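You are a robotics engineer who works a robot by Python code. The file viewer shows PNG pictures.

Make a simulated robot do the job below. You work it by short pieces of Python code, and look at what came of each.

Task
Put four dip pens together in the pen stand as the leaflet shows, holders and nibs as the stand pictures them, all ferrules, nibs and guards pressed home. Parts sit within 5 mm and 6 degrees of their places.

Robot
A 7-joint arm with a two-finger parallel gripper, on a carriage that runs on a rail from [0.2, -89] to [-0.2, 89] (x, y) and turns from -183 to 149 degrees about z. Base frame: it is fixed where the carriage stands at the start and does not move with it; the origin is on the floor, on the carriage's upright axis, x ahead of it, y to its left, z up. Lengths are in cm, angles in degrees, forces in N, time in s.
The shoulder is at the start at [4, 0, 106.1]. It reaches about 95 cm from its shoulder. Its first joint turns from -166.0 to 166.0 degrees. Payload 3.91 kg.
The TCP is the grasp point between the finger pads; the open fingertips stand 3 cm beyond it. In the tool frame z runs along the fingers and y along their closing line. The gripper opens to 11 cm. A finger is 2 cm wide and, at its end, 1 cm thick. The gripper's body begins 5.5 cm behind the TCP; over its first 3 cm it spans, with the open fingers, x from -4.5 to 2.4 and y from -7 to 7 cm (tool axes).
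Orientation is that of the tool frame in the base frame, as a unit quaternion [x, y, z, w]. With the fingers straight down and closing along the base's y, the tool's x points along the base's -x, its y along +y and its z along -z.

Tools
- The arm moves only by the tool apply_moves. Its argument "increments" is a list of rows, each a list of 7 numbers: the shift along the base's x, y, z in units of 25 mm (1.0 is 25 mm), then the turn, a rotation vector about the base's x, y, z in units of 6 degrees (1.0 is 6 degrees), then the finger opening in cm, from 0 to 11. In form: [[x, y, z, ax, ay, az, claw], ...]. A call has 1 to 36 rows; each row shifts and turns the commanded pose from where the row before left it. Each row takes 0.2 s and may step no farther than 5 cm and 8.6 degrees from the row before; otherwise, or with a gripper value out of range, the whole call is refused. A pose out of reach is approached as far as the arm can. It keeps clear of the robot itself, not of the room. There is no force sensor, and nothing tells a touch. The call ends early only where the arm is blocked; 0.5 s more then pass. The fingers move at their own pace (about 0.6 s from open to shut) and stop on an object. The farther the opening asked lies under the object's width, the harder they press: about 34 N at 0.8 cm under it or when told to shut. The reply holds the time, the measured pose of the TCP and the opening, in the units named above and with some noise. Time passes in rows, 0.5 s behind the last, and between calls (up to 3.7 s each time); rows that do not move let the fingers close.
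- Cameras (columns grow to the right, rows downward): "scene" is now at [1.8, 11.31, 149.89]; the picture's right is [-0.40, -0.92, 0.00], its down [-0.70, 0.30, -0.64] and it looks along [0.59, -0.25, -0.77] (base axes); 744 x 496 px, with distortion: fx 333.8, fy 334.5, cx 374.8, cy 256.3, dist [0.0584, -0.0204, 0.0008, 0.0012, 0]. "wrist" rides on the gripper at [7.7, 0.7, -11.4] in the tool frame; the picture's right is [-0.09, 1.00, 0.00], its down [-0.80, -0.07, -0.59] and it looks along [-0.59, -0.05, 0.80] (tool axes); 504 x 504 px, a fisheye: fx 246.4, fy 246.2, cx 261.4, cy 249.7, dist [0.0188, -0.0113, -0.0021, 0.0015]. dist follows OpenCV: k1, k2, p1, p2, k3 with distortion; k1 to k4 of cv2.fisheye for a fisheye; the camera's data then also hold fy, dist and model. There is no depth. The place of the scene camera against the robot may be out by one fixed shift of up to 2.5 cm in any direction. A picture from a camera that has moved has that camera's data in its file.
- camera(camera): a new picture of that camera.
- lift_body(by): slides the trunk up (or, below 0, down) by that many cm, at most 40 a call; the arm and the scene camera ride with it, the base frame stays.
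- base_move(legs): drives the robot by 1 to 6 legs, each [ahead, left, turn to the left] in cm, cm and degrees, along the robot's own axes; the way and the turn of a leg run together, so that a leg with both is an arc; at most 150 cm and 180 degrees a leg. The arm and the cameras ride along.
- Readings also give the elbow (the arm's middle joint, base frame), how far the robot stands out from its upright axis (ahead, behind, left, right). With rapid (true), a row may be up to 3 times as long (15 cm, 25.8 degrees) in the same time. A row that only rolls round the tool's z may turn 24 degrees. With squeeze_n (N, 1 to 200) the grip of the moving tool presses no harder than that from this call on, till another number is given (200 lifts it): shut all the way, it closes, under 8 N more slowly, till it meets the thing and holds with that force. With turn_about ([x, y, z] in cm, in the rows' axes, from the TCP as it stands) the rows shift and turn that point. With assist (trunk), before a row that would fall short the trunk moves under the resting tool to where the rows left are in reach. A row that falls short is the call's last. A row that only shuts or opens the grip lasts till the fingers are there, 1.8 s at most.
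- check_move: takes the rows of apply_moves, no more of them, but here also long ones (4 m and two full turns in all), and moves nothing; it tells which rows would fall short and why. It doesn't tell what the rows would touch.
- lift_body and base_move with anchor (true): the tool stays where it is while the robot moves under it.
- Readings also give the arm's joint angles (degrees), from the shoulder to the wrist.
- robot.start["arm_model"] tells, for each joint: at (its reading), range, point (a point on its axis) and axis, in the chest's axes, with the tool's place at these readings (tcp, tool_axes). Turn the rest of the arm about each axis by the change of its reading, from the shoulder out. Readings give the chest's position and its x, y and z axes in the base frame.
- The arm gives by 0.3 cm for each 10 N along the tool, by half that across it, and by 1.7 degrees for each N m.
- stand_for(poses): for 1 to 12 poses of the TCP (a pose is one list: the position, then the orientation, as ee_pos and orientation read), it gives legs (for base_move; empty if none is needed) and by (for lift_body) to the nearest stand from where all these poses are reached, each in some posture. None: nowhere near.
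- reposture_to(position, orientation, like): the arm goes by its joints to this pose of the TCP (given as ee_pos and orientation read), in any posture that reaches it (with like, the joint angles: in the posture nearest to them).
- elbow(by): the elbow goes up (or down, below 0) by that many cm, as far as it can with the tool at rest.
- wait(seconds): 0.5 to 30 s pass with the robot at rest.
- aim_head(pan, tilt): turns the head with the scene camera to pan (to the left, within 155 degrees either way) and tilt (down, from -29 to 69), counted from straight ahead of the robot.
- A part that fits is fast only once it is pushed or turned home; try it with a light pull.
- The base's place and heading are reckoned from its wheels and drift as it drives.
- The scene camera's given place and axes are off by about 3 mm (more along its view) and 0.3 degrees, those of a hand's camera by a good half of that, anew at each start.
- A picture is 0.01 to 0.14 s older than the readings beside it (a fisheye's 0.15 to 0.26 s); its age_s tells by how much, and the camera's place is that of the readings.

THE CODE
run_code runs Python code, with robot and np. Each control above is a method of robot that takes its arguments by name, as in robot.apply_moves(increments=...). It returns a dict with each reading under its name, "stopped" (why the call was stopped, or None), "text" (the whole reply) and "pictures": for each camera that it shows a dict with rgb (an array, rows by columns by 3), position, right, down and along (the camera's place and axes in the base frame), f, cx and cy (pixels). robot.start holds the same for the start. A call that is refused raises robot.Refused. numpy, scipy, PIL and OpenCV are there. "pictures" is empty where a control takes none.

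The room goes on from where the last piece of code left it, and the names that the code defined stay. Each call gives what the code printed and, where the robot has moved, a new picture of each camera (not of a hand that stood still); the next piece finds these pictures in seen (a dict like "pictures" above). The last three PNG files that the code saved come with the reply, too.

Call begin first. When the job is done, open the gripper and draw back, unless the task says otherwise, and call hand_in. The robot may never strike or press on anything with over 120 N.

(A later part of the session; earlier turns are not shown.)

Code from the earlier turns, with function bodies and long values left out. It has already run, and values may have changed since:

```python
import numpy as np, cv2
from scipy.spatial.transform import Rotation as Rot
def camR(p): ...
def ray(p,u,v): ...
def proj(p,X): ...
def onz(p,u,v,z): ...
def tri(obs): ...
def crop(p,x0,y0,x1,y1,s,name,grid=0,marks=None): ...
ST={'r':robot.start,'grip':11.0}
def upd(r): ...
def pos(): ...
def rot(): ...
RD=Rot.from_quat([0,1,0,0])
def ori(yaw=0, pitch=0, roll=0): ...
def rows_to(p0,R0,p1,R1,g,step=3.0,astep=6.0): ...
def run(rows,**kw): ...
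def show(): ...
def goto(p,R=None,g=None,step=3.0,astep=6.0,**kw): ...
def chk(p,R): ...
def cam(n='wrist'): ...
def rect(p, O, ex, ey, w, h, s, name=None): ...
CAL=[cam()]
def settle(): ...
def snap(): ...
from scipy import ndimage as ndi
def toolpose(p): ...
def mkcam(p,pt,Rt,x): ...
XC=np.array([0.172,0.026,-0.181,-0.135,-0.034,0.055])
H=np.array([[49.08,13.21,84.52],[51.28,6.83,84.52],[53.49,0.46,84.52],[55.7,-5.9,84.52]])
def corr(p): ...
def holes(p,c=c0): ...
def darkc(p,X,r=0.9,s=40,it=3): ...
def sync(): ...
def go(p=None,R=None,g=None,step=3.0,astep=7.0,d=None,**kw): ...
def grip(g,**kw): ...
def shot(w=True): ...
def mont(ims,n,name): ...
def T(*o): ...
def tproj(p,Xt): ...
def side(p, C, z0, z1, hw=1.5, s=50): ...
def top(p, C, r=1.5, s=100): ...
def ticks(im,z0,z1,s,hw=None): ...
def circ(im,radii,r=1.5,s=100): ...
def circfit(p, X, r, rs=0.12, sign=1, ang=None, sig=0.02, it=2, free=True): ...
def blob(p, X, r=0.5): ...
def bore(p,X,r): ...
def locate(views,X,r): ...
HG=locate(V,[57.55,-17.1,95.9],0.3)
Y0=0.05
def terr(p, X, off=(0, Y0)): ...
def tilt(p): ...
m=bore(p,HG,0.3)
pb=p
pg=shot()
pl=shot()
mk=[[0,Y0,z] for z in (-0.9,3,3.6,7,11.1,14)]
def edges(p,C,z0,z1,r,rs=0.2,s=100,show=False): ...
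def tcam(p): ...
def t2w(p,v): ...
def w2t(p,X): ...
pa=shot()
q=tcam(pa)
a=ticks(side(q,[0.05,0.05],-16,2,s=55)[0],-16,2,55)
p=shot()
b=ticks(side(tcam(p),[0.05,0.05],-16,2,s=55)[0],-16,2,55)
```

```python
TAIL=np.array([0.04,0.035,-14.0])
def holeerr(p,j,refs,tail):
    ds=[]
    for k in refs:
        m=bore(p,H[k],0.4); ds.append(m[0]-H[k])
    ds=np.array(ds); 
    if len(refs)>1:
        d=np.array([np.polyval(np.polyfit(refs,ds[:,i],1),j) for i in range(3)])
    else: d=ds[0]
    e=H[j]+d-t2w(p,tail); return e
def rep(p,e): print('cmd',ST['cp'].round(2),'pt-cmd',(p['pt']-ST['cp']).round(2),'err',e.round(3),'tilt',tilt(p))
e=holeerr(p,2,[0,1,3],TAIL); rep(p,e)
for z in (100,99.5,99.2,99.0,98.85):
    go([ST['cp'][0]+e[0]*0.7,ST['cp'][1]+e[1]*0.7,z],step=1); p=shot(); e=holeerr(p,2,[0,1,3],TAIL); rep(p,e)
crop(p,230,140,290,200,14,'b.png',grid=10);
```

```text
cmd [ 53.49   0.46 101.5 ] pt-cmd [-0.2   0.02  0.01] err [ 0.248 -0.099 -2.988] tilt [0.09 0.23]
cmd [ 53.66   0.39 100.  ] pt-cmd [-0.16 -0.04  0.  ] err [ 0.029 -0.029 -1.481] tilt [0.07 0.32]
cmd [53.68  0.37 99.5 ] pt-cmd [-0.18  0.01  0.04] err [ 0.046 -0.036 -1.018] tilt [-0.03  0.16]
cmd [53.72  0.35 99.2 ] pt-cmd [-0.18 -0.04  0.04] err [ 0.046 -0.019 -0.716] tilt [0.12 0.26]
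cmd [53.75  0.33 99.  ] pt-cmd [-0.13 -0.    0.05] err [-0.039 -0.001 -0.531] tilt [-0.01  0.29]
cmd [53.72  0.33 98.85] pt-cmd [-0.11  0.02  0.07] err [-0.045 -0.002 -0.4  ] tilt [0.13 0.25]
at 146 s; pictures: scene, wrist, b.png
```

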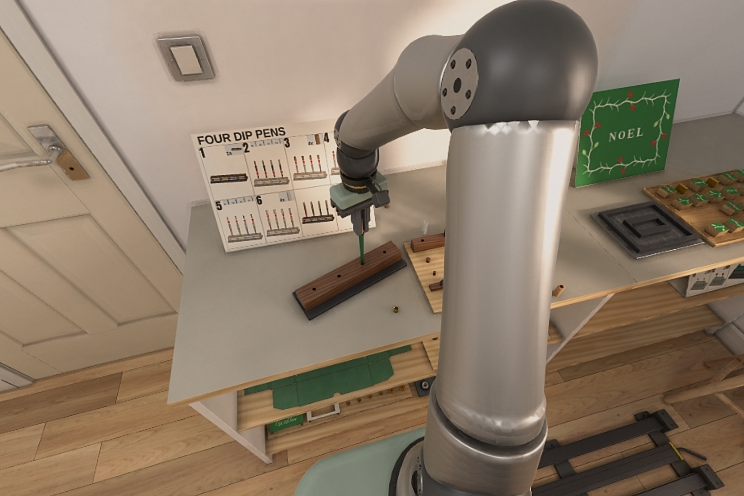

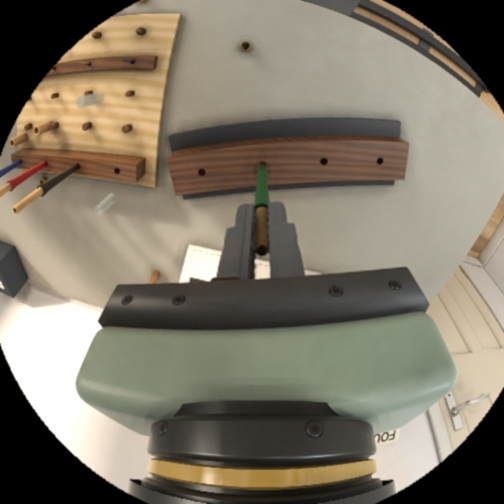

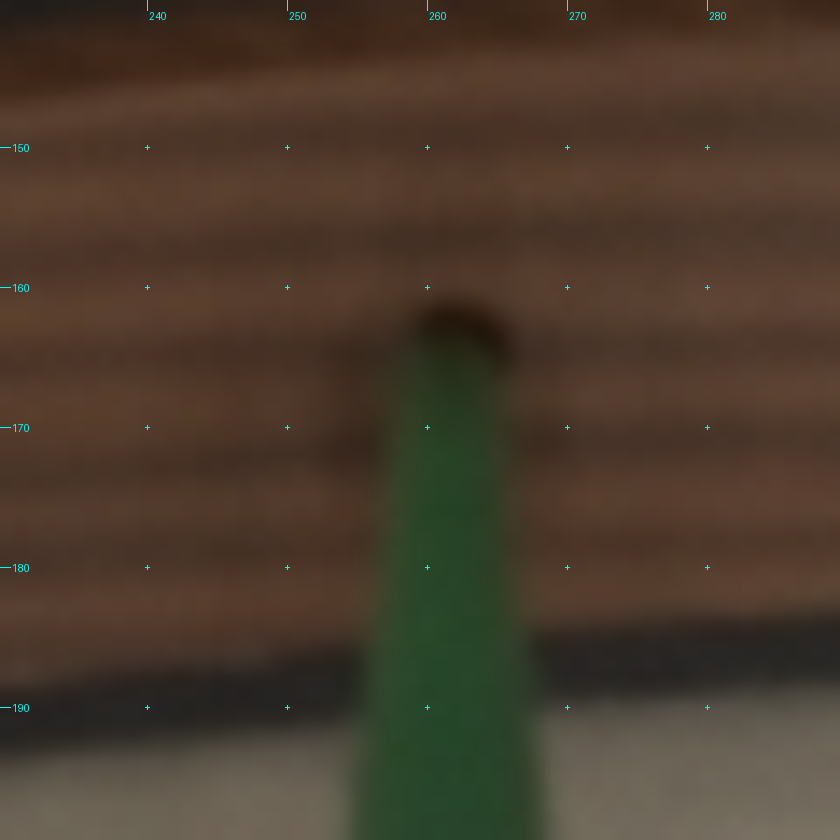

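```python
def slip(p,ref,box=(252,196,271,260),srch=5):
    a=cv2.resize(ref['rgb'][box[1]:box[3],box[0]:box[2]],None,fx=5,fy=5,interpolation=cv2.INTER_CUBIC).astype(np.float32)
    b=cv2.resize(p['rgb'][box[1]-srch:box[3]+srch,box[0]-2:box[2]+2],None,fx=5,fy=5,interpolation=cv2.INTER_CUBIC).astype(np.float32)
    c=cv2.matchTemplate(b,a,cv2.TM_CCOEFF_NORMED); i,j=np.unravel_index(c.argmax(),c.shape)
    return (round(j/5-2,1),round(i/5-srch,1),round(float(c.max()),2))
pref=p
for z in (98.6,98.4,98.2,98.0,97.6):
    go([ST['cp'][0]+e[0]*0.5,ST['cp'][1]+e[1]*0.5+(0.03 if z==98.6 else 0),z],step=1); p=shot(); e=holeerr(p,2,[0,1,3],TAIL); rep(p,e); print('   ',slip(p,pref),(p['ee']-ST['cp']).round(2))
    if p['pt'][2]-z>0.22 or abs(slip(p,pref)[1])>0.9: break
crop(p,230,140,290,200,14,'b.png',grid=10);
```

```text
cmd [53.7   0.36 98.6 ] pt-cmd [-0.15 -0.02  0.05] err [-0.027 -0.006 -0.129] tilt [0.02 0.28]
    (np.float64(0.0), np.float64(0.0), 0.99) [-0.25 -0.07 -0.01]
cmd [53.68  0.36 98.4 ] pt-cmd [-0.14 -0.03  0.  ] err [-0.038 -0.013  0.117] tilt [0.05 0.27]
    (np.float64(0.0), np.float64(0.0), 0.98) [-0.22  0.03  0.  ]
cmd [53.66  0.35 98.2 ] pt-cmd [-0.09 -0.02  0.03] err [0.008 0.001 0.295] tilt [0.03 0.25]
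    (np.float64(0.0), np.float64(-0.2), 0.98) [-0.15 -0.05  0.03]
cmd [53.67  0.35 98.  ] pt-cmd [-0.12 -0.   -0.01] err [-0.018 -0.001  0.533] tilt [0.06 0.3 ]
    (np.float64(0.0), np.float64(-0.2), 0.98) [-0.12  0.03 -0.01]
cmd [53.66  0.35 97.6 ] pt-cmd [-0.09 -0.03  0.01] err [-0.012  0.001  0.912] tilt [0.04 0.18]
    (np.float64(0.0), np.float64(-0.2), 0.97) [-0.16  0.01 -0.02]
at 151 s; pictures: scene, wrist, b.png
```

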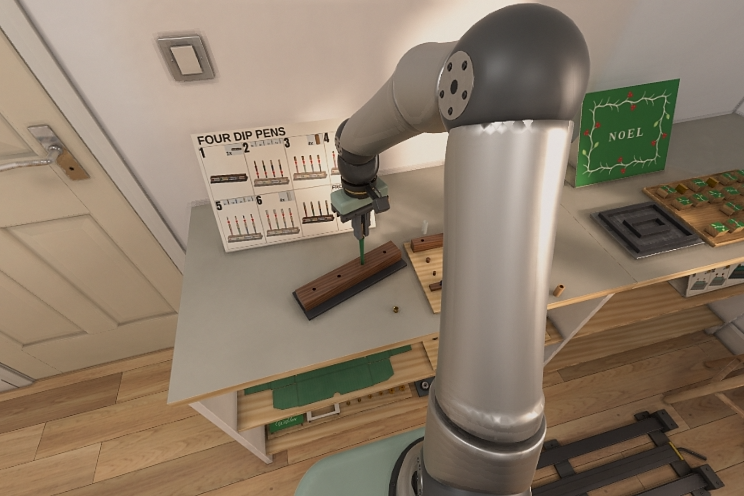

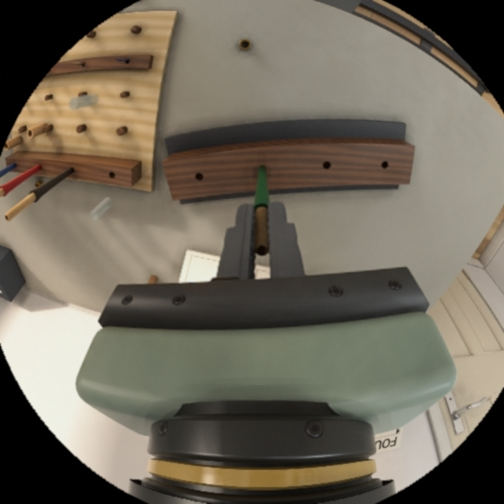

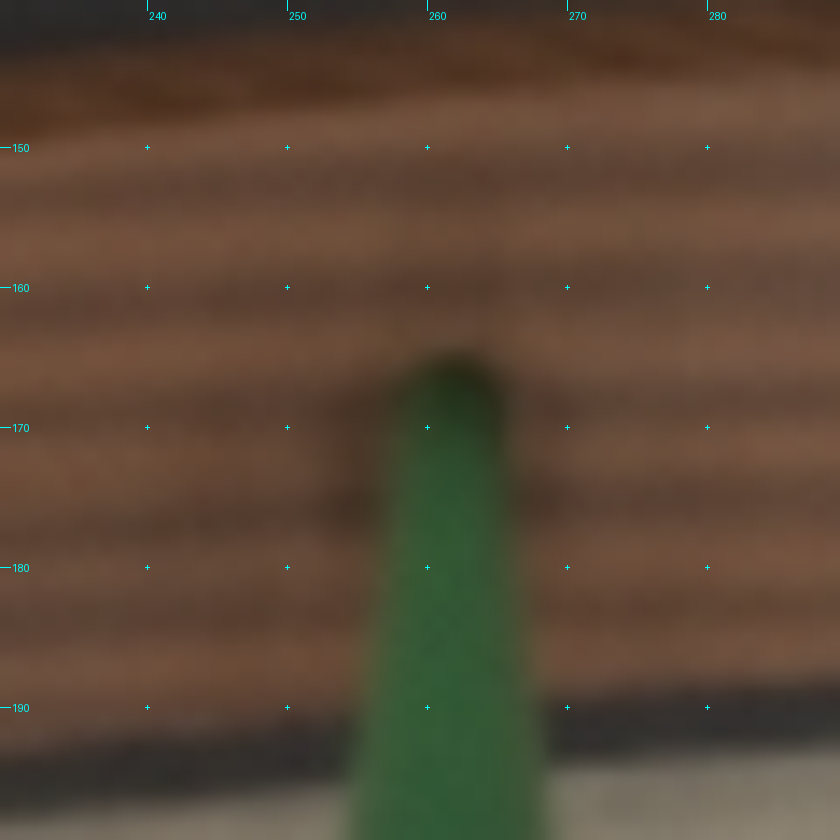

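```python
def slip(p,ref,box=(252,196,271,260),srch=5):
    a=cv2.resize(ref['rgb'][box[1]:box[3],box[0]:box[2]],None,fx=5,fy=5,interpolation=cv2.INTER_CUBIC).astype(np.float32)
    b=cv2.resize(p['rgb'][box[1]-srch:box[3]+srch,box[0]-2:box[2]+2],None,fx=5,fy=5,interpolation=cv2.INTER_CUBIC).astype(np.float32)
    c=cv2.matchTemplate(b,a,cv2.TM_CCOEFF_NORMED); i,j=np.unravel_index(c.argmax(),c.shape)
    return (round(float(j/5-2),1),round(float(i/5-srch),1),round(float(c.max()),2))
for z in [97.0,96.4,96.0]+list(np.arange(95.75,94,-0.2)):
    go([ST['cp'][0]+e[0]*0.5,ST['cp'][1]+e[1]*0.5,z],step=1); p=shot(); e=holeerr(p,2,[0,1,3],TAIL); rep(p,e); print('   ',slip(p,pref),(p['ee']-ST['cp']).round(2))
    if p['pt'][2]-z>0.15 or abs(slip(p,pref)[1])>0.9: break
```

```text
cmd [53.65  0.35 97.  ] pt-cmd [-0.17 -0.01  0.04] err [0.011 0.016 1.484] tilt [0.08 0.16]
    (0.0, -0.2, 0.94) [-0.24 -0.05  0.02]
cmd [53.66  0.36 96.4 ] pt-cmd [-0.13 -0.03  0.03] err [0.018 0.033 2.093] tilt [0.02 0.39]
    (0.0, -0.2, 0.91) [-0.17 -0.05  0.07]
cmd [53.67  0.38 96.  ] pt-cmd [-0.18 -0.04 -0.  ] err [0.015 0.034 2.521] tilt [0.02 0.28]
    (0.0, -0.2, 0.91) [-0.26 -0.07  0.03]
cmd [53.68  0.39 95.75] pt-cmd [-0.13 -0.06 -0.02] err [0.044 0.024 2.785] tilt [-0.06  0.27]
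    (0.0, -0.2, 0.91) [-0.12 -0.06  0.03]
cmd [53.7   0.41 95.55] pt-cmd [-0.1  -0.04  0.03] err [ 0.003 -0.011  2.941] tilt [-0.17  0.2 ]
    (0.0, -0.2, 0.91) [-0.05 -0.02  0.05]
cmd [53.7   0.4  95.35] pt-cmd [-0.09 -0.08  0.07] err [-0.039 -0.026  3.101] tilt [-0.01  0.11]
    (0.0, -0.2, 0.91) [-0.12 -0.07  0.1 ]
cmd [53.68  0.39 95.15] pt-cmd [-0.12 -0.11  0.3 ] err [-0.028 -0.023  3.07 ] tilt [0.03 0.11]
    (0.0, -0.2, 0.91) [-0.1  -0.06  0.3 ]
at 158 s; pictures: scene, wrist
```

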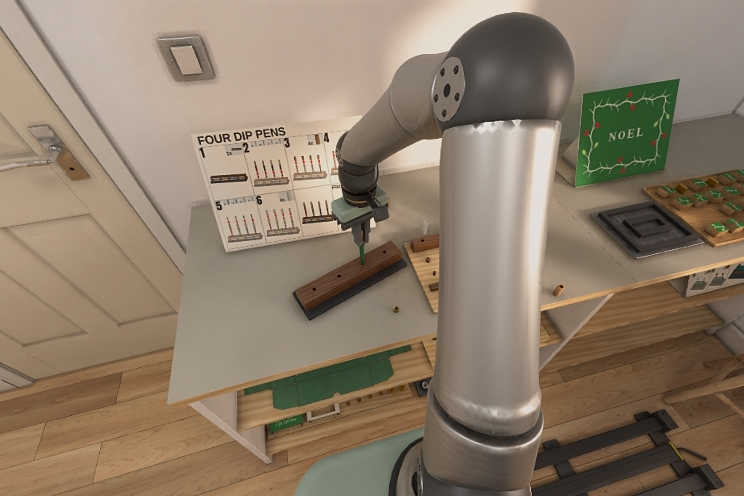

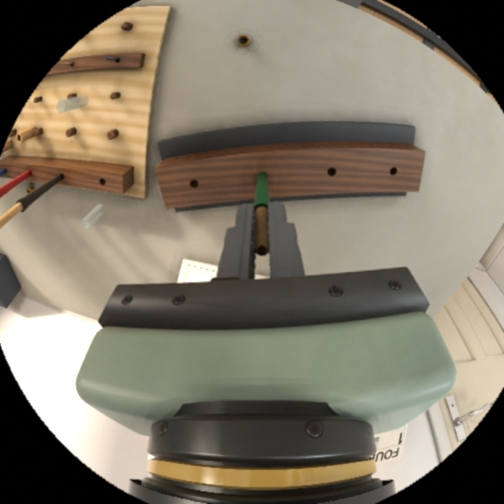

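```python
go([ST['cp'][0],ST['cp'][1],95.38]); grip(3); go(d=[0,0,5.2],step=1.5); p1=shot()
PEN={2:np.array([H[2][0],H[2][1],96.32])}
print(bore(p1,PEN[2],0.3)[0]-PEN[2], [ (bore(p1,H[k],0.4)[0]-H[k]).round(2) for k in (0,1,3)])
go(d=[0,0,2]); 
go([57.5,-23.6,102.5],ori(-90)); 
V=[shot()]; go([57.5,-30.1,102.5]); V.append(shot()); go([57.5,-36.6,102.5]); V.append(shot())
go([57.5,-36.6,101.5],ori(0)); V.append(shot()); go([57.5,-30.1,101.5]); V.append(shot()); go([57.5,-23.6,101.5]); V.append(shot())
HB={}
for n,y,idx in (('black',-23.6,[0,1,4,5]),('red',-30.1,[1,2,4]),('blue',-36.65,[2,3,4])):
    HB[n]=locate([V[i] for i in idx],[57.55,y,95.88],0.28)
```

```text
[ 0.1330993  -0.01656062  0.        ] [array([0.09, 0.06, 0.  ]), array([0.11, 0.03, 0.  ]), array([ 0.12, -0.04,  0.  ])]
loc [ 57.57  -23.651  95.868] [0.08, 0.078, 0.073, 0.053] r [np.float64(0.26), np.float64(0.26), np.float64(0.29), np.float64(0.3)] fit [0.006, 0.004, 0.006, 0.02]
loc [ 57.565 -30.138  95.975] [0.066, 0.115, 0.076] r [np.float64(0.25), np.float64(0.25), np.float64(0.28)] fit [0.007, 0.008, 0.008]
loc [ 57.615 -36.559  95.936] [0.086, 0.02, 0.103] r [np.float64(0.27), np.float64(0.28), np.float64(0.28)] fit [0.005, 0.009, 0.009]
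at 175 s; pictures: scene, wrist
```

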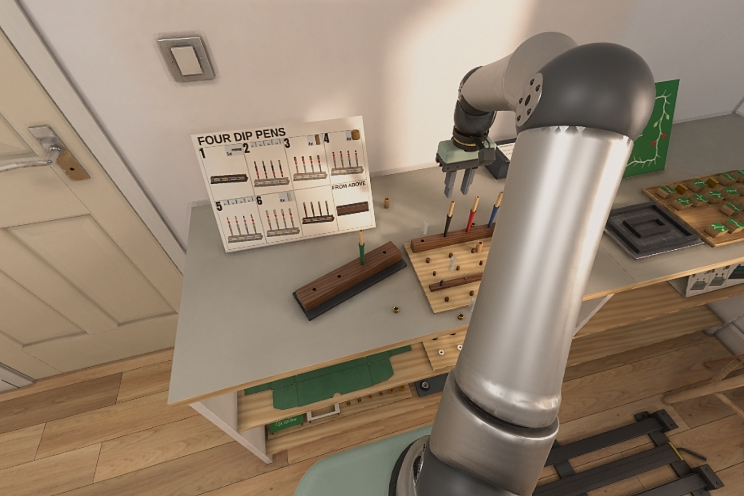

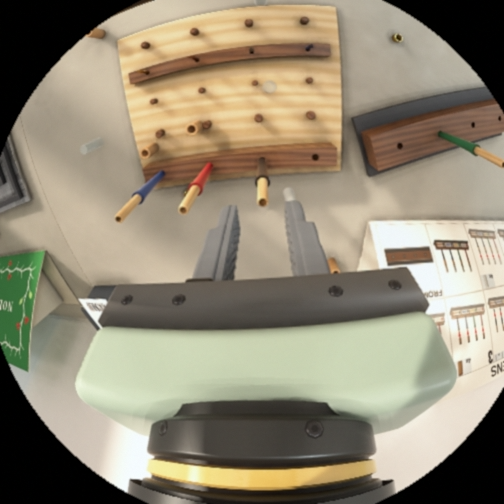

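```python
def pick_holder(n):
    X=HB[n]
    go([X[0]+0.1,X[1]-0.03,101.5],ori(0),g=3); go([X[0]+0.1,X[1]-0.03,95.0],step=1.5)
    for k in range(4):
        p=shot(); m=bore(p,X,0.32)[0]; t=w2t(p,m); print('top in tool',t.round(3))
        if abs(t[1]-0.04)<0.06 and abs(t[0])<0.2: break
        go(d=[t[0]*0.8,(t[1]-0.04)*0.9,0.12*(-1)**k])
    pb=p
    print('w',grip(0,squeeze_n=10)); pg=shot()
    go(d=[0,0,2],step=0.5); go(d=[0,0,4.5],step=1); pl=shot()
    rh=bore(pl,[X[0],X[1],83.85],0.42)[0]
    print('slip',slip(pg,pb,(255,240,268,258)),slip(pl,pg),'rack hole',rh.round(2),'w',ST['r']['gripper_width'])
    mk=[[0,Y0,z] for z in (-0.9,3,3.6,7,11.1,14)]
    mont([crop(q,230,140,290,280,6,None,grid=10,marks=tproj(q,mk)) for q in (pb,pg,pl)],3,'a.png')
    return pb,pg,pl,t
GP=(pb,pg,pl,pa)
pb,pg,pl,t=pick_holder('blue')
SC=H.mean(0); SA=(H[0]-H[3])/np.linalg.norm(H[0]-H[3]); SN=np.array([SA[1],-SA[0],0])
rect(corr(CAL[-1]),SC+SA*16+SN*5,-SA,-SN,32,10,40,'b.png');
```

```text
DEV [-0.35 -0.11  0.23] 0.28 None
top in tool [ 0.06  -0.011  0.669]
w 0.87
slip (0.8, -0.4, 0.83) (0.0, 0.0, 0.98) rack hole [ 57.74 -36.6   83.85] w 0.86
at 183 s; pictures: scene, wrist, a.png, b.png
```

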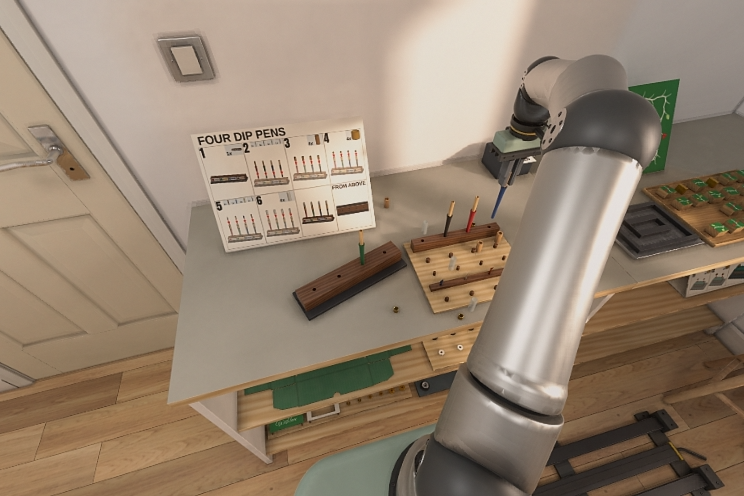

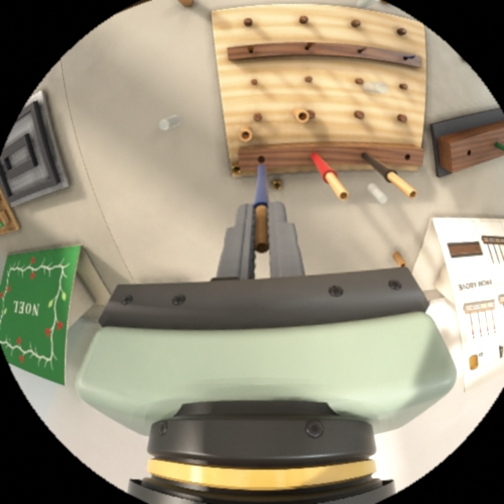

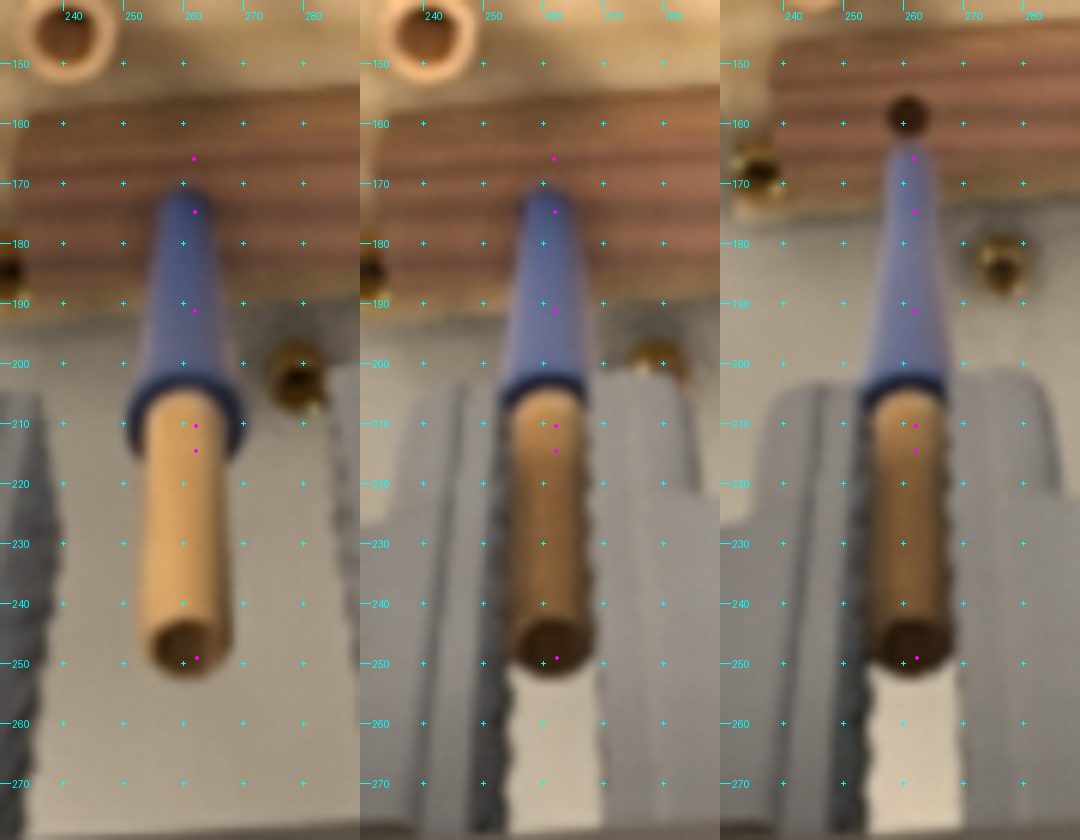

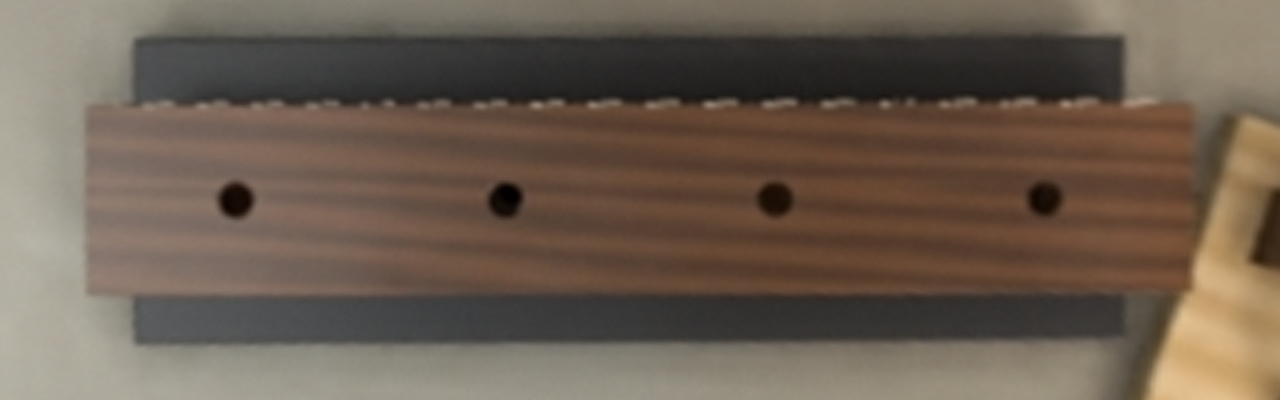

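```python
def tail_meas(p,ztail,r=0.35):
    q=tcam(p); C=np.array([0.05,0.05,ztail])
    o,hw,e,_=edges(q,C,ztail+0.3,ztail+2.2,r,rs=0.2); C=C+e*o
    v=np.array([-e[1],e[0],0]); t=np.linspace(-1.0,0.2,121)
    P=C+t[:,None,None]*v+np.linspace(-0.1,0.1,5)[None,:,None]*e; uv=proj(q,P)
    pr=np.stack([ndi.map_coordinates(q['rgb'][...,c].astype(float),[uv[...,1],uv[...,0]],order=3).mean(1) for c in range(3)],1)
    g=np.linalg.norm(ndi.gaussian_filter1d(pr,2,axis=0,order=1),axis=1); g[(t<-0.7)|(t>-0.05)]=0; w=np.clip(g-0.5*g.max(),0,None); te=(w*t).sum()/w.sum()
    return C,te,v,hw
print('green',tail_meas(GP[3],-14.0))
def carry_holder(t):
    go([ST['cp'][0],ST['cp'][1],113]); go([64,2,113],ori(19)); go([62,5,113]) ; pa=shot()
    return pa
go([ST['cp'][0],ST['cp'][1],113]); go([64,5,113],ori(19)); go([62,5,106]); pa=shot()
print('blue',tail_meas(pa,t[2]-14.87), slip(pa,pl))
crop(pa,230,140,290,280,6,'a.png',grid=10);
```

```text
green (array([  0.04858688,   0.03315135, -14.        ]), np.float64(-0.2790197562321226), array([ 0.99650126, -0.08357771,  0.        ]), np.float64(0.34473486706983136))
blue (array([ 4.50428898e-02, -9.10387717e-03, -1.42010581e+01]), np.float64(-0.21641031316962445), array([ 0.99650126, -0.08357771,  0.        ]), np.float64(0.3370653564163569)) (0.0, -0.4, 0.89)
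at 189 s; pictures: scene, wrist, a.png
```

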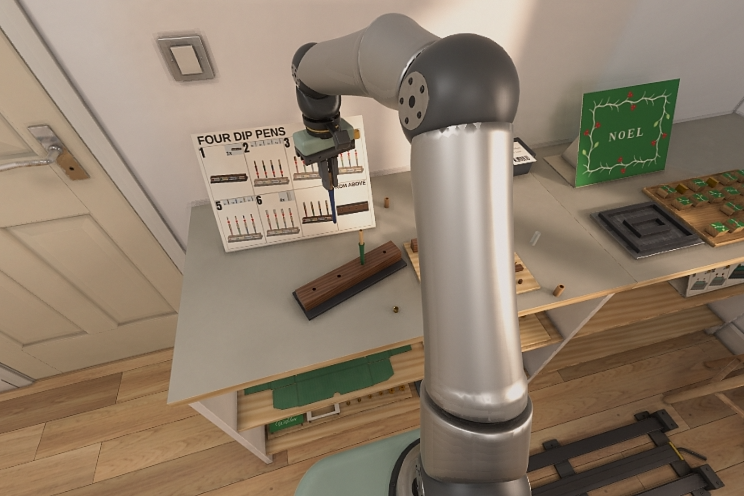

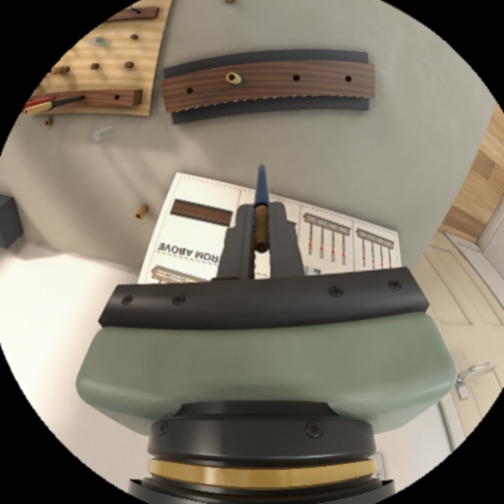

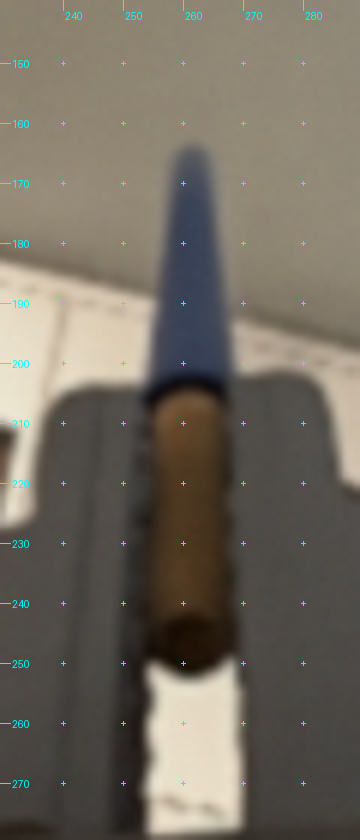

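```python
def samp(p,uv,blur=0.7):
    if ('g',blur) not in p: p[('g',blur)]=ndi.gaussian_filter(np.log(p['rgb'].astype(float)+12),(blur,blur,0))
    G=p[('g',blur)]
    return np.stack([ndi.map_coordinates(G[...,c],[uv[...,1],uv[...,0]],order=1) for c in range(3)],-1)
def track(ref,cur,P,d0=(0,0),ret=False):
    # horizontal shift d such that cur at P+d looks like ref at P
    d=np.array([d0[0],d0[1],0.])
    for blur in (2.0,0.7):
        a=samp(ref,proj(ref,P),blur)
        for it in range(12):
            b=samp(cur,proj(cur,P+d),blur); h=0.04
            J=[(samp(cur,proj(cur,P+d+v),blur)-samp(cur,proj(cur,P+d-v),blur))/(2*h) for v in (np.array([h,0,0]),np.array([0,h,0]))]
            Pc=P-P.mean(0); N=len(P)
            A=np.zeros((N,3,8)); A[...,0]=J[0];A[...,1]=J[1]
            for c in range(3): A[:,c,2+c]=1
            A[...,5]=Pc[:,0:1];A[...,6]=Pc[:,1:2];A[...,7]=Pc[:,2:3]
            A=A.reshape(-1,8); r=(a-b).ravel(); w=np.ones(len(r))
            for _ in range(3):
                s=np.linalg.lstsq(A*w[:,None],r*w,rcond=None)[0]; e=A@s-r; sg=max(0.015,1.5*np.median(np.abs(e))); w=1/np.sqrt(1+(e/(2.5*sg))**2)
            d[:2]+=s[:2]
            if np.abs(s[:2]).max()<0.001: break
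    return (d,float(np.sqrt(np.mean(e**2)))) if ret else d
def occl(p,P,segs):
    # True where P is hidden/near any capsule (A,B,r)
    o=p['position']; D=P-o; D/=np.linalg.norm(D,axis=1)[:,None]; m=np.zeros(len(P),bool)
    for A,B,r in segs:
        for s in np.linspace(0,1,40):
            Q=np.array(A)+(np.array(B)-A)*s-o; m|=np.linalg.norm(np.cross(D,Q),axis=1)<r
    return m
def standpts(j,views,tail,filled):
    a0=(H[j]-SC)@SA
    aa,nn=np.meshgrid(np.arange(max(-14.05,a0-5.2),min(14.05,a0+5.2),0.08),np.arange(-2.6,2.6,0.08))
    P=SC+aa.reshape(-1,1)*SA+nn.reshape(-1,1)*SN; m=np.linalg.norm((P-H[j])[:,:2],axis=1)<1.3
    for p in views: m|=occl(p,P,[(t2w(p,tail),t2w(p,[0,0,0]),0.8)]+[(H[k],H[k]+[0,0,12],0.9) for k in filled])
    return P[~m]
def place_holder(j,tail,refs,filled):
    z0=84.52-tail[2]; off=ori(19).apply(RD.inv().apply([tail[0],tail[1],0]))
    go([H[j][0]+0.25-off[0],H[j][1]-0.1-off[1],ST['cp'][2]],ori(19)); go(d=[0,0,z0+4-ST['cp'][2]],step=2)
    ref=shot(); Hj=bore(ref,H[j],0.4)[0]; e=Hj-t2w(ref,tail); print('hole',(Hj-H[j]).round(3)); rep(ref,e)
    def err(p):
        d,q=track(ref,p,standpts(j,[ref,p],tail,filled),ret=True); e=Hj+d-t2w(p,tail)
        if len(refs)>1:
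            e2=holeerr(p,j,refs,tail); print('     track',e.round(3),round(q,3),'holes',e2.round(3)); e=(e+e2)/2
        return e
    for gap in (2,1,0.6,0.35,0.15):
        go([ST['cp'][0]+e[0]*0.7,ST['cp'][1]+e[1]*0.7,z0+gap],step=1); p=shot(); e=err(p); rep(p,e)
    k=0
    while np.hypot(e[0],e[1])>0.05 and k<6:
        k+=1; go([ST['cp'][0]+e[0]*0.7,ST['cp'][1]+e[1]*0.7,z0+0.15+0.15*(k%2)],step=1); p=shot(); e=err(p); rep(p,e)
    pref=p
    for dep in (0.1,0.3,0.55,0.9,1.5,2.1,2.6,2.9,3.1,3.3,3.5):
        go([ST['cp'][0]+e[0]*0.5,ST['cp'][1]+e[1]*0.5,z0-dep],step=1); p=shot(); e=err(p); rep(p,e); s=slip(p,pref)
        if p['pt'][2]-ST['cp'][2]>0.2 or abs(s[1])>0.9: print('contact, depth',e[2].round(2),s); break
    return p,e
def gettail(pa,t):
    C,te,v,hw=tail_meas(pa,t[2]-14.87); return C+(te+0.27)*v
tail=gettail(pa,t); print(tail)
go([56,9,106])
p,e=place_holder(1,tail,[0,3],[2])
```

```text
[ 9.84450804e-02 -1.35827803e-02 -1.42010581e+01]
hole [-0.087 -0.029  0.   ]
cmd [ 51.43   6.71 102.72] pt-cmd [-0.31 -0.06 -0.01] err [-0.012  0.099 -3.993] tilt [-0.07  0.14]
     track [-0.067  0.057 -1.995] 0.02 holes [-0.074  0.075 -1.995]
cmd [ 51.42   6.78 100.72] pt-cmd [-0.16 -0.11 -0.  ] err [-0.07   0.066 -1.995] tilt [0.06 0.22]
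     track [-0.035 -0.027 -1.016] 0.025 holes [-0.057  0.036 -1.016]
cmd [51.37  6.83 99.72] pt-cmd [-0.14 -0.03  0.02] err [-0.046  0.004 -1.016] tilt [-0.06  0.18]
     track [ 0.022 -0.068 -0.521] 0.024 holes [-0.011  0.039 -0.521]
cmd [51.34  6.83 99.32] pt-cmd [-0.16 -0.07 -0.08] err [ 0.006 -0.014 -0.521] tilt [0.02 0.25]
     track [ 0.044  0.041 -0.354] 0.026 holes [ 0.024  0.1   -0.354]
cmd [51.35  6.82 99.07] pt-cmd [-0.1  -0.08  0.  ] err [ 0.034  0.071 -0.354] tilt [0.03 0.23]
DEV [-0.34 -0.21  0.06] 0.23 None
     track [ 0.042  0.032 -0.141] 0.027 holes [ 0.022  0.093 -0.141]
cmd [51.37  6.87 98.87] pt-cmd [-0.35 -0.24 -0.01] err [ 0.032  0.062 -0.141] tilt [-0.04  0.19]
     track [-0.071 -0.005 -0.303] 0.026 holes [-0.081  0.032 -0.303]
cmd [51.39  6.91 99.02] pt-cmd [-0.12 -0.09  0.  ] err [-0.076  0.013 -0.303] tilt [-0.05  0.19]
     track [ 0.007 -0.012 -0.149] 0.027 holes [ 0.009 -0.015 -0.149]
cmd [51.34  6.92 98.87] pt-cmd [-0.05 -0.09 -0.  ] err [ 0.008 -0.014 -0.149] tilt [0.08 0.14]
     track [ 0.009 -0.04   0.086] 0.028 holes [-0.007 -0.009  0.086]
cmd [51.34  6.91 98.62] pt-cmd [-0.12 -0.12  0.01] err [ 0.001 -0.024  0.086] tilt [0.04 0.19]
     track [ 0.016 -0.014  0.247] 0.027 holes [ 0.021 -0.007  0.247]
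cmd [51.34  6.9  98.42] pt-cmd [-0.26 -0.14  0.05] err [ 0.018 -0.011  0.247] tilt [-0.01  0.22]
     track [ 0.032 -0.064  0.507] 0.028 holes [ 0.012 -0.012  0.507]
cmd [51.35  6.9  98.17] pt-cmd [-0.14 -0.1   0.04] err [ 0.022 -0.038  0.507] tilt [0.01 0.19]
     track [ 0.012 -0.053  0.964] 0.028 holes [ 0.    -0.013  0.964]
cmd [51.36  6.88 97.82] pt-cmd [-0.18 -0.05 -0.06] err [ 0.006 -0.033  0.964] tilt [0.07 0.26]
     track [ 0.008 -0.018  1.475] 0.029 holes [-0.011  0.021  1.475]
cmd [51.37  6.86 97.22] pt-cmd [-0.15 -0.08  0.03] err [-0.002  0.002  1.475] tilt [-0.01  0.19]
     track [-0.021 -0.022  2.056] 0.03 holes [-0.033  0.033  2.056]
cmd [51.37  6.86 96.62] pt-cmd [-0.07 -0.09  0.04] err [-0.027  0.006  2.056] tilt [-0.04  0.2 ]
     track [0.003 0.016 2.48 ] 0.031 holes [-0.006  0.039  2.48 ]
cmd [51.35  6.87 96.12] pt-cmd [-0.24 -0.17  0.12] err [-2.00e-03  2.80e-02  2.48e+00] tilt [0.03 0.15]
     track [-0.023 -0.013  2.865] 0.031 holes [-0.037  0.033  2.865]
cmd [51.35  6.88 95.82] pt-cmd [-0.11 -0.05  0.03] err [-0.03   0.01   2.865] tilt [0.03 0.25]
     track [-0.017  0.007  3.05 ] 0.031 holes [-0.032  0.038  3.05 ]
cmd [51.34  6.88 95.62] pt-cmd [-0.23 -0.22  0.05] err [-0.024  0.022  3.05 ] tilt [-0.08  0.29]
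     track [ 0.014 -0.019  3.143] 0.033 holes [-3.000e-03  1.000e-02  3.143e+00]
cmd [51.32  6.9  95.42] pt-cmd [-0.26 -0.13  0.16] err [ 0.006 -0.004  3.143] tilt [0.1  0.29]
DEV [-0.25 -0.09  0.35] 0.26 None
     track [ 0.016 -0.027  3.142] 0.032 holes [-0.006  0.005  3.142]
cmd [51.33  6.89 95.22] pt-cmd [-0.24 -0.12  0.36] err [ 0.005 -0.011  3.142] tilt [0.03 0.29]
contact, depth 3.14 (0.0, 0.0, 0.96)
at 212 s; pictures: scene, wrist
```

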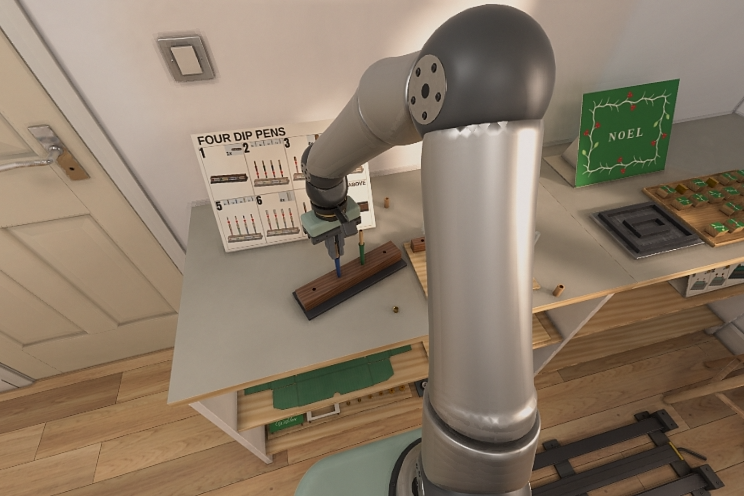

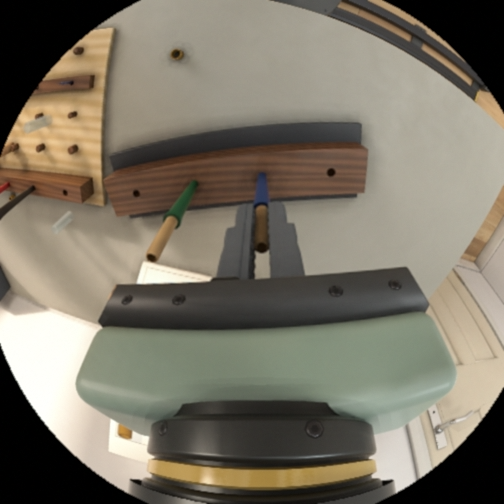

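```python
def release_holder(tail):
    go([ST['cp'][0],ST['cp'][1],84.52-tail[2]-3.15]); grip(3); go(d=[0,0,7],step=1.5)
release_holder(tail)
ST['cp']=ST['cp']+[-0.2,-0.12,0]
ST['cR']=Rot.from_rotvec([0.2,-0.08,0],degrees=True)*ST['cR']
print((ST['cR'].apply([0,0,1])[:2]*57.3).round(2))
pb,pg,pl,t=pick_holder('black'); print(tilt(pl),pl['pt']-pl['cp'])
go([ST['cp'][0],ST['cp'][1],113]); go([62,11,113],ori(19)); go([60,15,106]); pa=shot()
tail=gettail(pa,t); print(tail,slip(pa,pl))
```

```text
[0.08 0.2 ]
top in tool [-0.096  0.092  0.907]
w 0.82
slip (-0.4, -0.4, 0.75) (0.0, 0.0, 0.99) rack hole [ 57.59 -23.64  83.85] w 0.82
[0.07 0.13] [-0.01138442  0.0218023   0.04721657]
[-1.21859835e-01 -2.53749770e-03 -1.39633365e+01] (0.0, -0.4, 0.82)
at 230 s; pictures: scene, wrist, a.png
```

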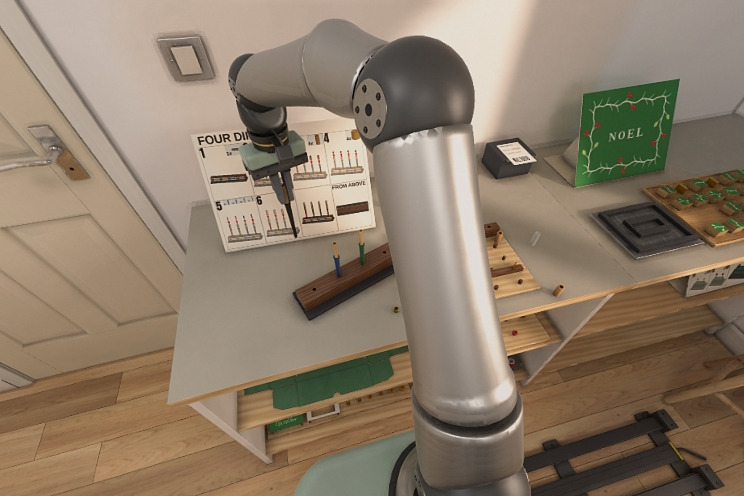

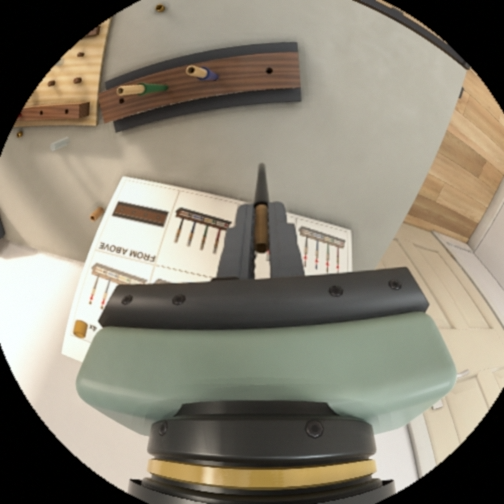

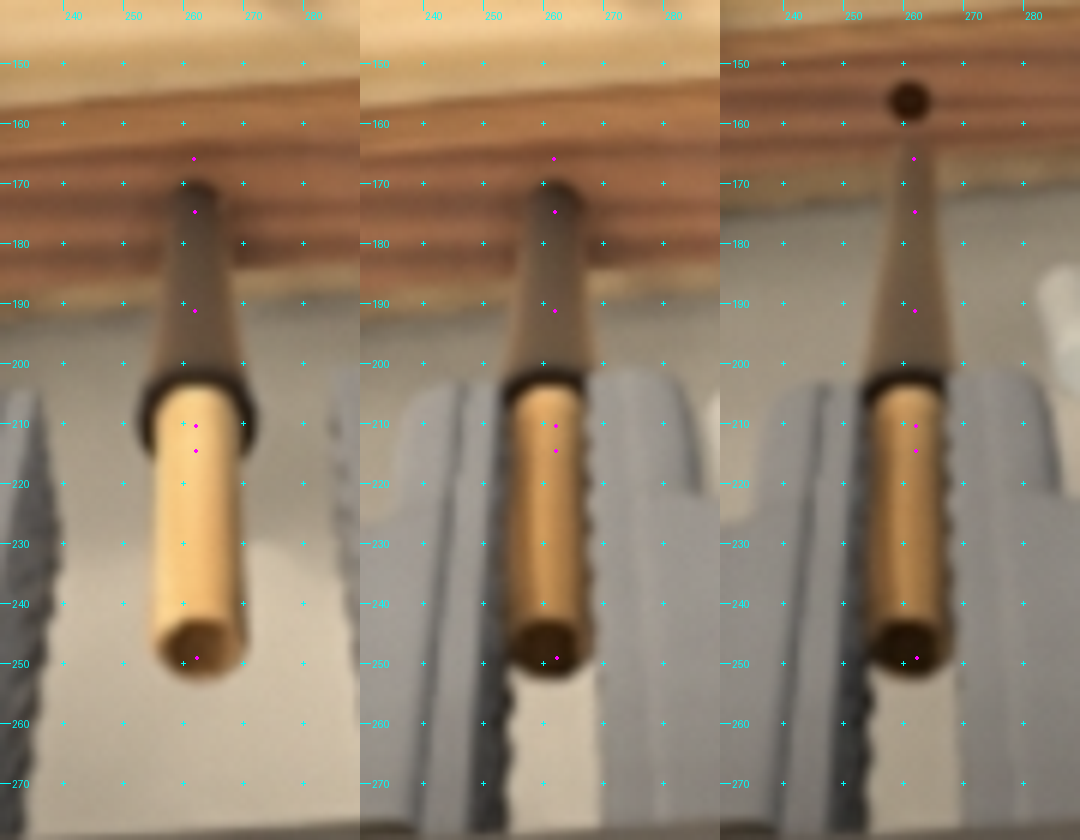

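```python
p,e=place_holder(0,tail,[],[1,2])
```

```text
hole [0.01  0.106 0.   ]
cmd [ 49.44  13.15 102.48] pt-cmd [0.04 0.06 0.07] err [-0.247  0.139 -4.067] tilt [-0.12  0.01]
cmd [ 49.27  13.25 100.48] pt-cmd [0.02 0.01 0.05] err [-0.143  0.078 -2.055] tilt [-0.14 -0.1 ]
cmd [49.17 13.3  99.48] pt-cmd [-0.   -0.08  0.08] err [ 0.014  0.021 -1.083] tilt [-0.22 -0.06]
cmd [49.18 13.32 99.08] pt-cmd [-0.07  0.02  0.01] err [ 0.085 -0.011 -0.608] tilt [-0.18 -0.05]
cmd [49.24 13.31 98.83] pt-cmd [-0.15 -0.02  0.02] err [ 0.084 -0.023 -0.375] tilt [-0.23 -0.09]
cmd [49.3  13.29 98.63] pt-cmd [-0.11  0.01  0.01] err [-0.012  0.019 -0.16 ] tilt [-0.21  0.01]
cmd [49.29 13.3  98.38] pt-cmd [-0.1  -0.03  0.01] err [-0.015 -0.009  0.09 ] tilt [-0.21 -0.04]
cmd [49.29 13.3  98.18] pt-cmd [-0.01 -0.01 -0.02] err [-0.005  0.005  0.315] tilt [-0.25 -0.04]
cmd [49.28 13.3  97.93] pt-cmd [-0.01 -0.02  0.  ] err [-0.009 -0.008  0.546] tilt [-0.27 -0.04]
cmd [49.28 13.3  97.58] pt-cmd [-0.08 -0.02 -0.05] err [-0.01   0.005  0.949] tilt [-0.21  0.06]
cmd [49.27 13.3  96.98] pt-cmd [-0.04  0.03  0.1 ] err [ 0.015 -0.029  1.402] tilt [-0.25 -0.08]
cmd [49.28 13.29 96.38] pt-cmd [-0.06  0.02  0.08] err [ 0.026 -0.03   2.017] tilt [-0.29 -0.07]
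cmd [49.3  13.27 95.88] pt-cmd [-0.03  0.    0.03] err [ 0.012 -0.087  2.572] tilt [-0.17 -0.03]
cmd [49.3  13.23 95.58] pt-cmd [-0.04 -0.02 -0.02] err [ 0.011 -0.073  2.917] tilt [-0.22  0.28]
cmd [49.31 13.19 95.38] pt-cmd [-0.07  0.05  0.02] err [ 0.005 -0.064  3.082] tilt [-0.2   0.05]
cmd [49.31 13.16 95.18] pt-cmd [-0.04  0.02  0.09] err [-0.011 -0.084  3.204] tilt [-0.39  0.23]
cmd [49.3  13.12 94.98] pt-cmd [-0.11  0.04  0.31] err [-0.01  -0.075  3.192] tilt [-0.22  0.23]
contact, depth 3.19 (0.0, 0.0, 0.96)
at 249 s; pictures: scene, wrist
```

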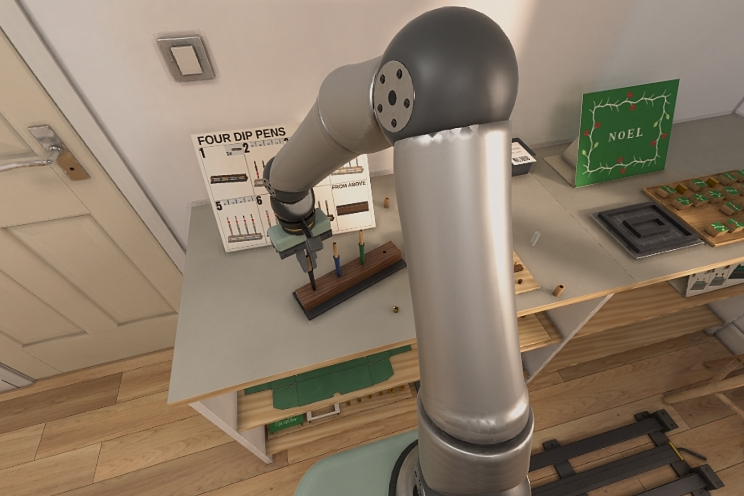

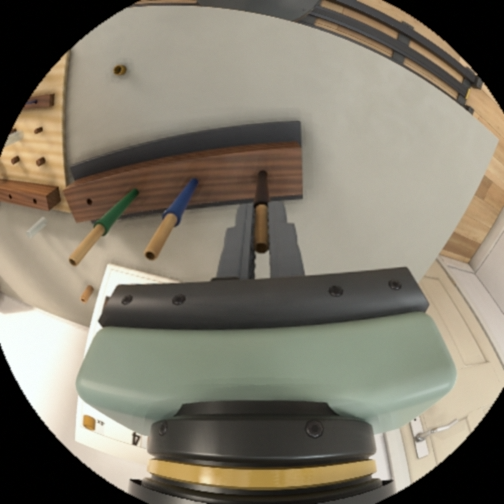

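```python
go([49.3,13.28,84.52-tail[2]-3.15]); release_holder(tail)
pb,pg,pl,t=pick_holder('red'); print(tilt(pl),pl['pt']-pl['cp'])
go([ST['cp'][0],ST['cp'][1],113]); go([64,-3,113],ori(19)); go([64,-3,107]); pa=shot()
tail=gettail(pa,t); print(tail,slip(pa,pl))
```

```text
top in tool [-0.214  0.2    1.047]
top in tool [-0.038  0.144  0.913]
top in tool [ 0.033 -0.065  1.027]
top in tool [-0.026  0.065  0.913]
w 0.84
slip (0.2, -0.4, 0.64) (0.0, 0.0, 0.98) rack hole [ 57.62 -30.11  83.85] w 0.84
[-0.12  0.03] [-0.04555577 -0.04438128 -0.11458309]
[  0.08972067   0.02683172 -13.95698259] (0.0, -0.6, 0.8)
at 271 s; pictures: scene, wrist, a.png
```

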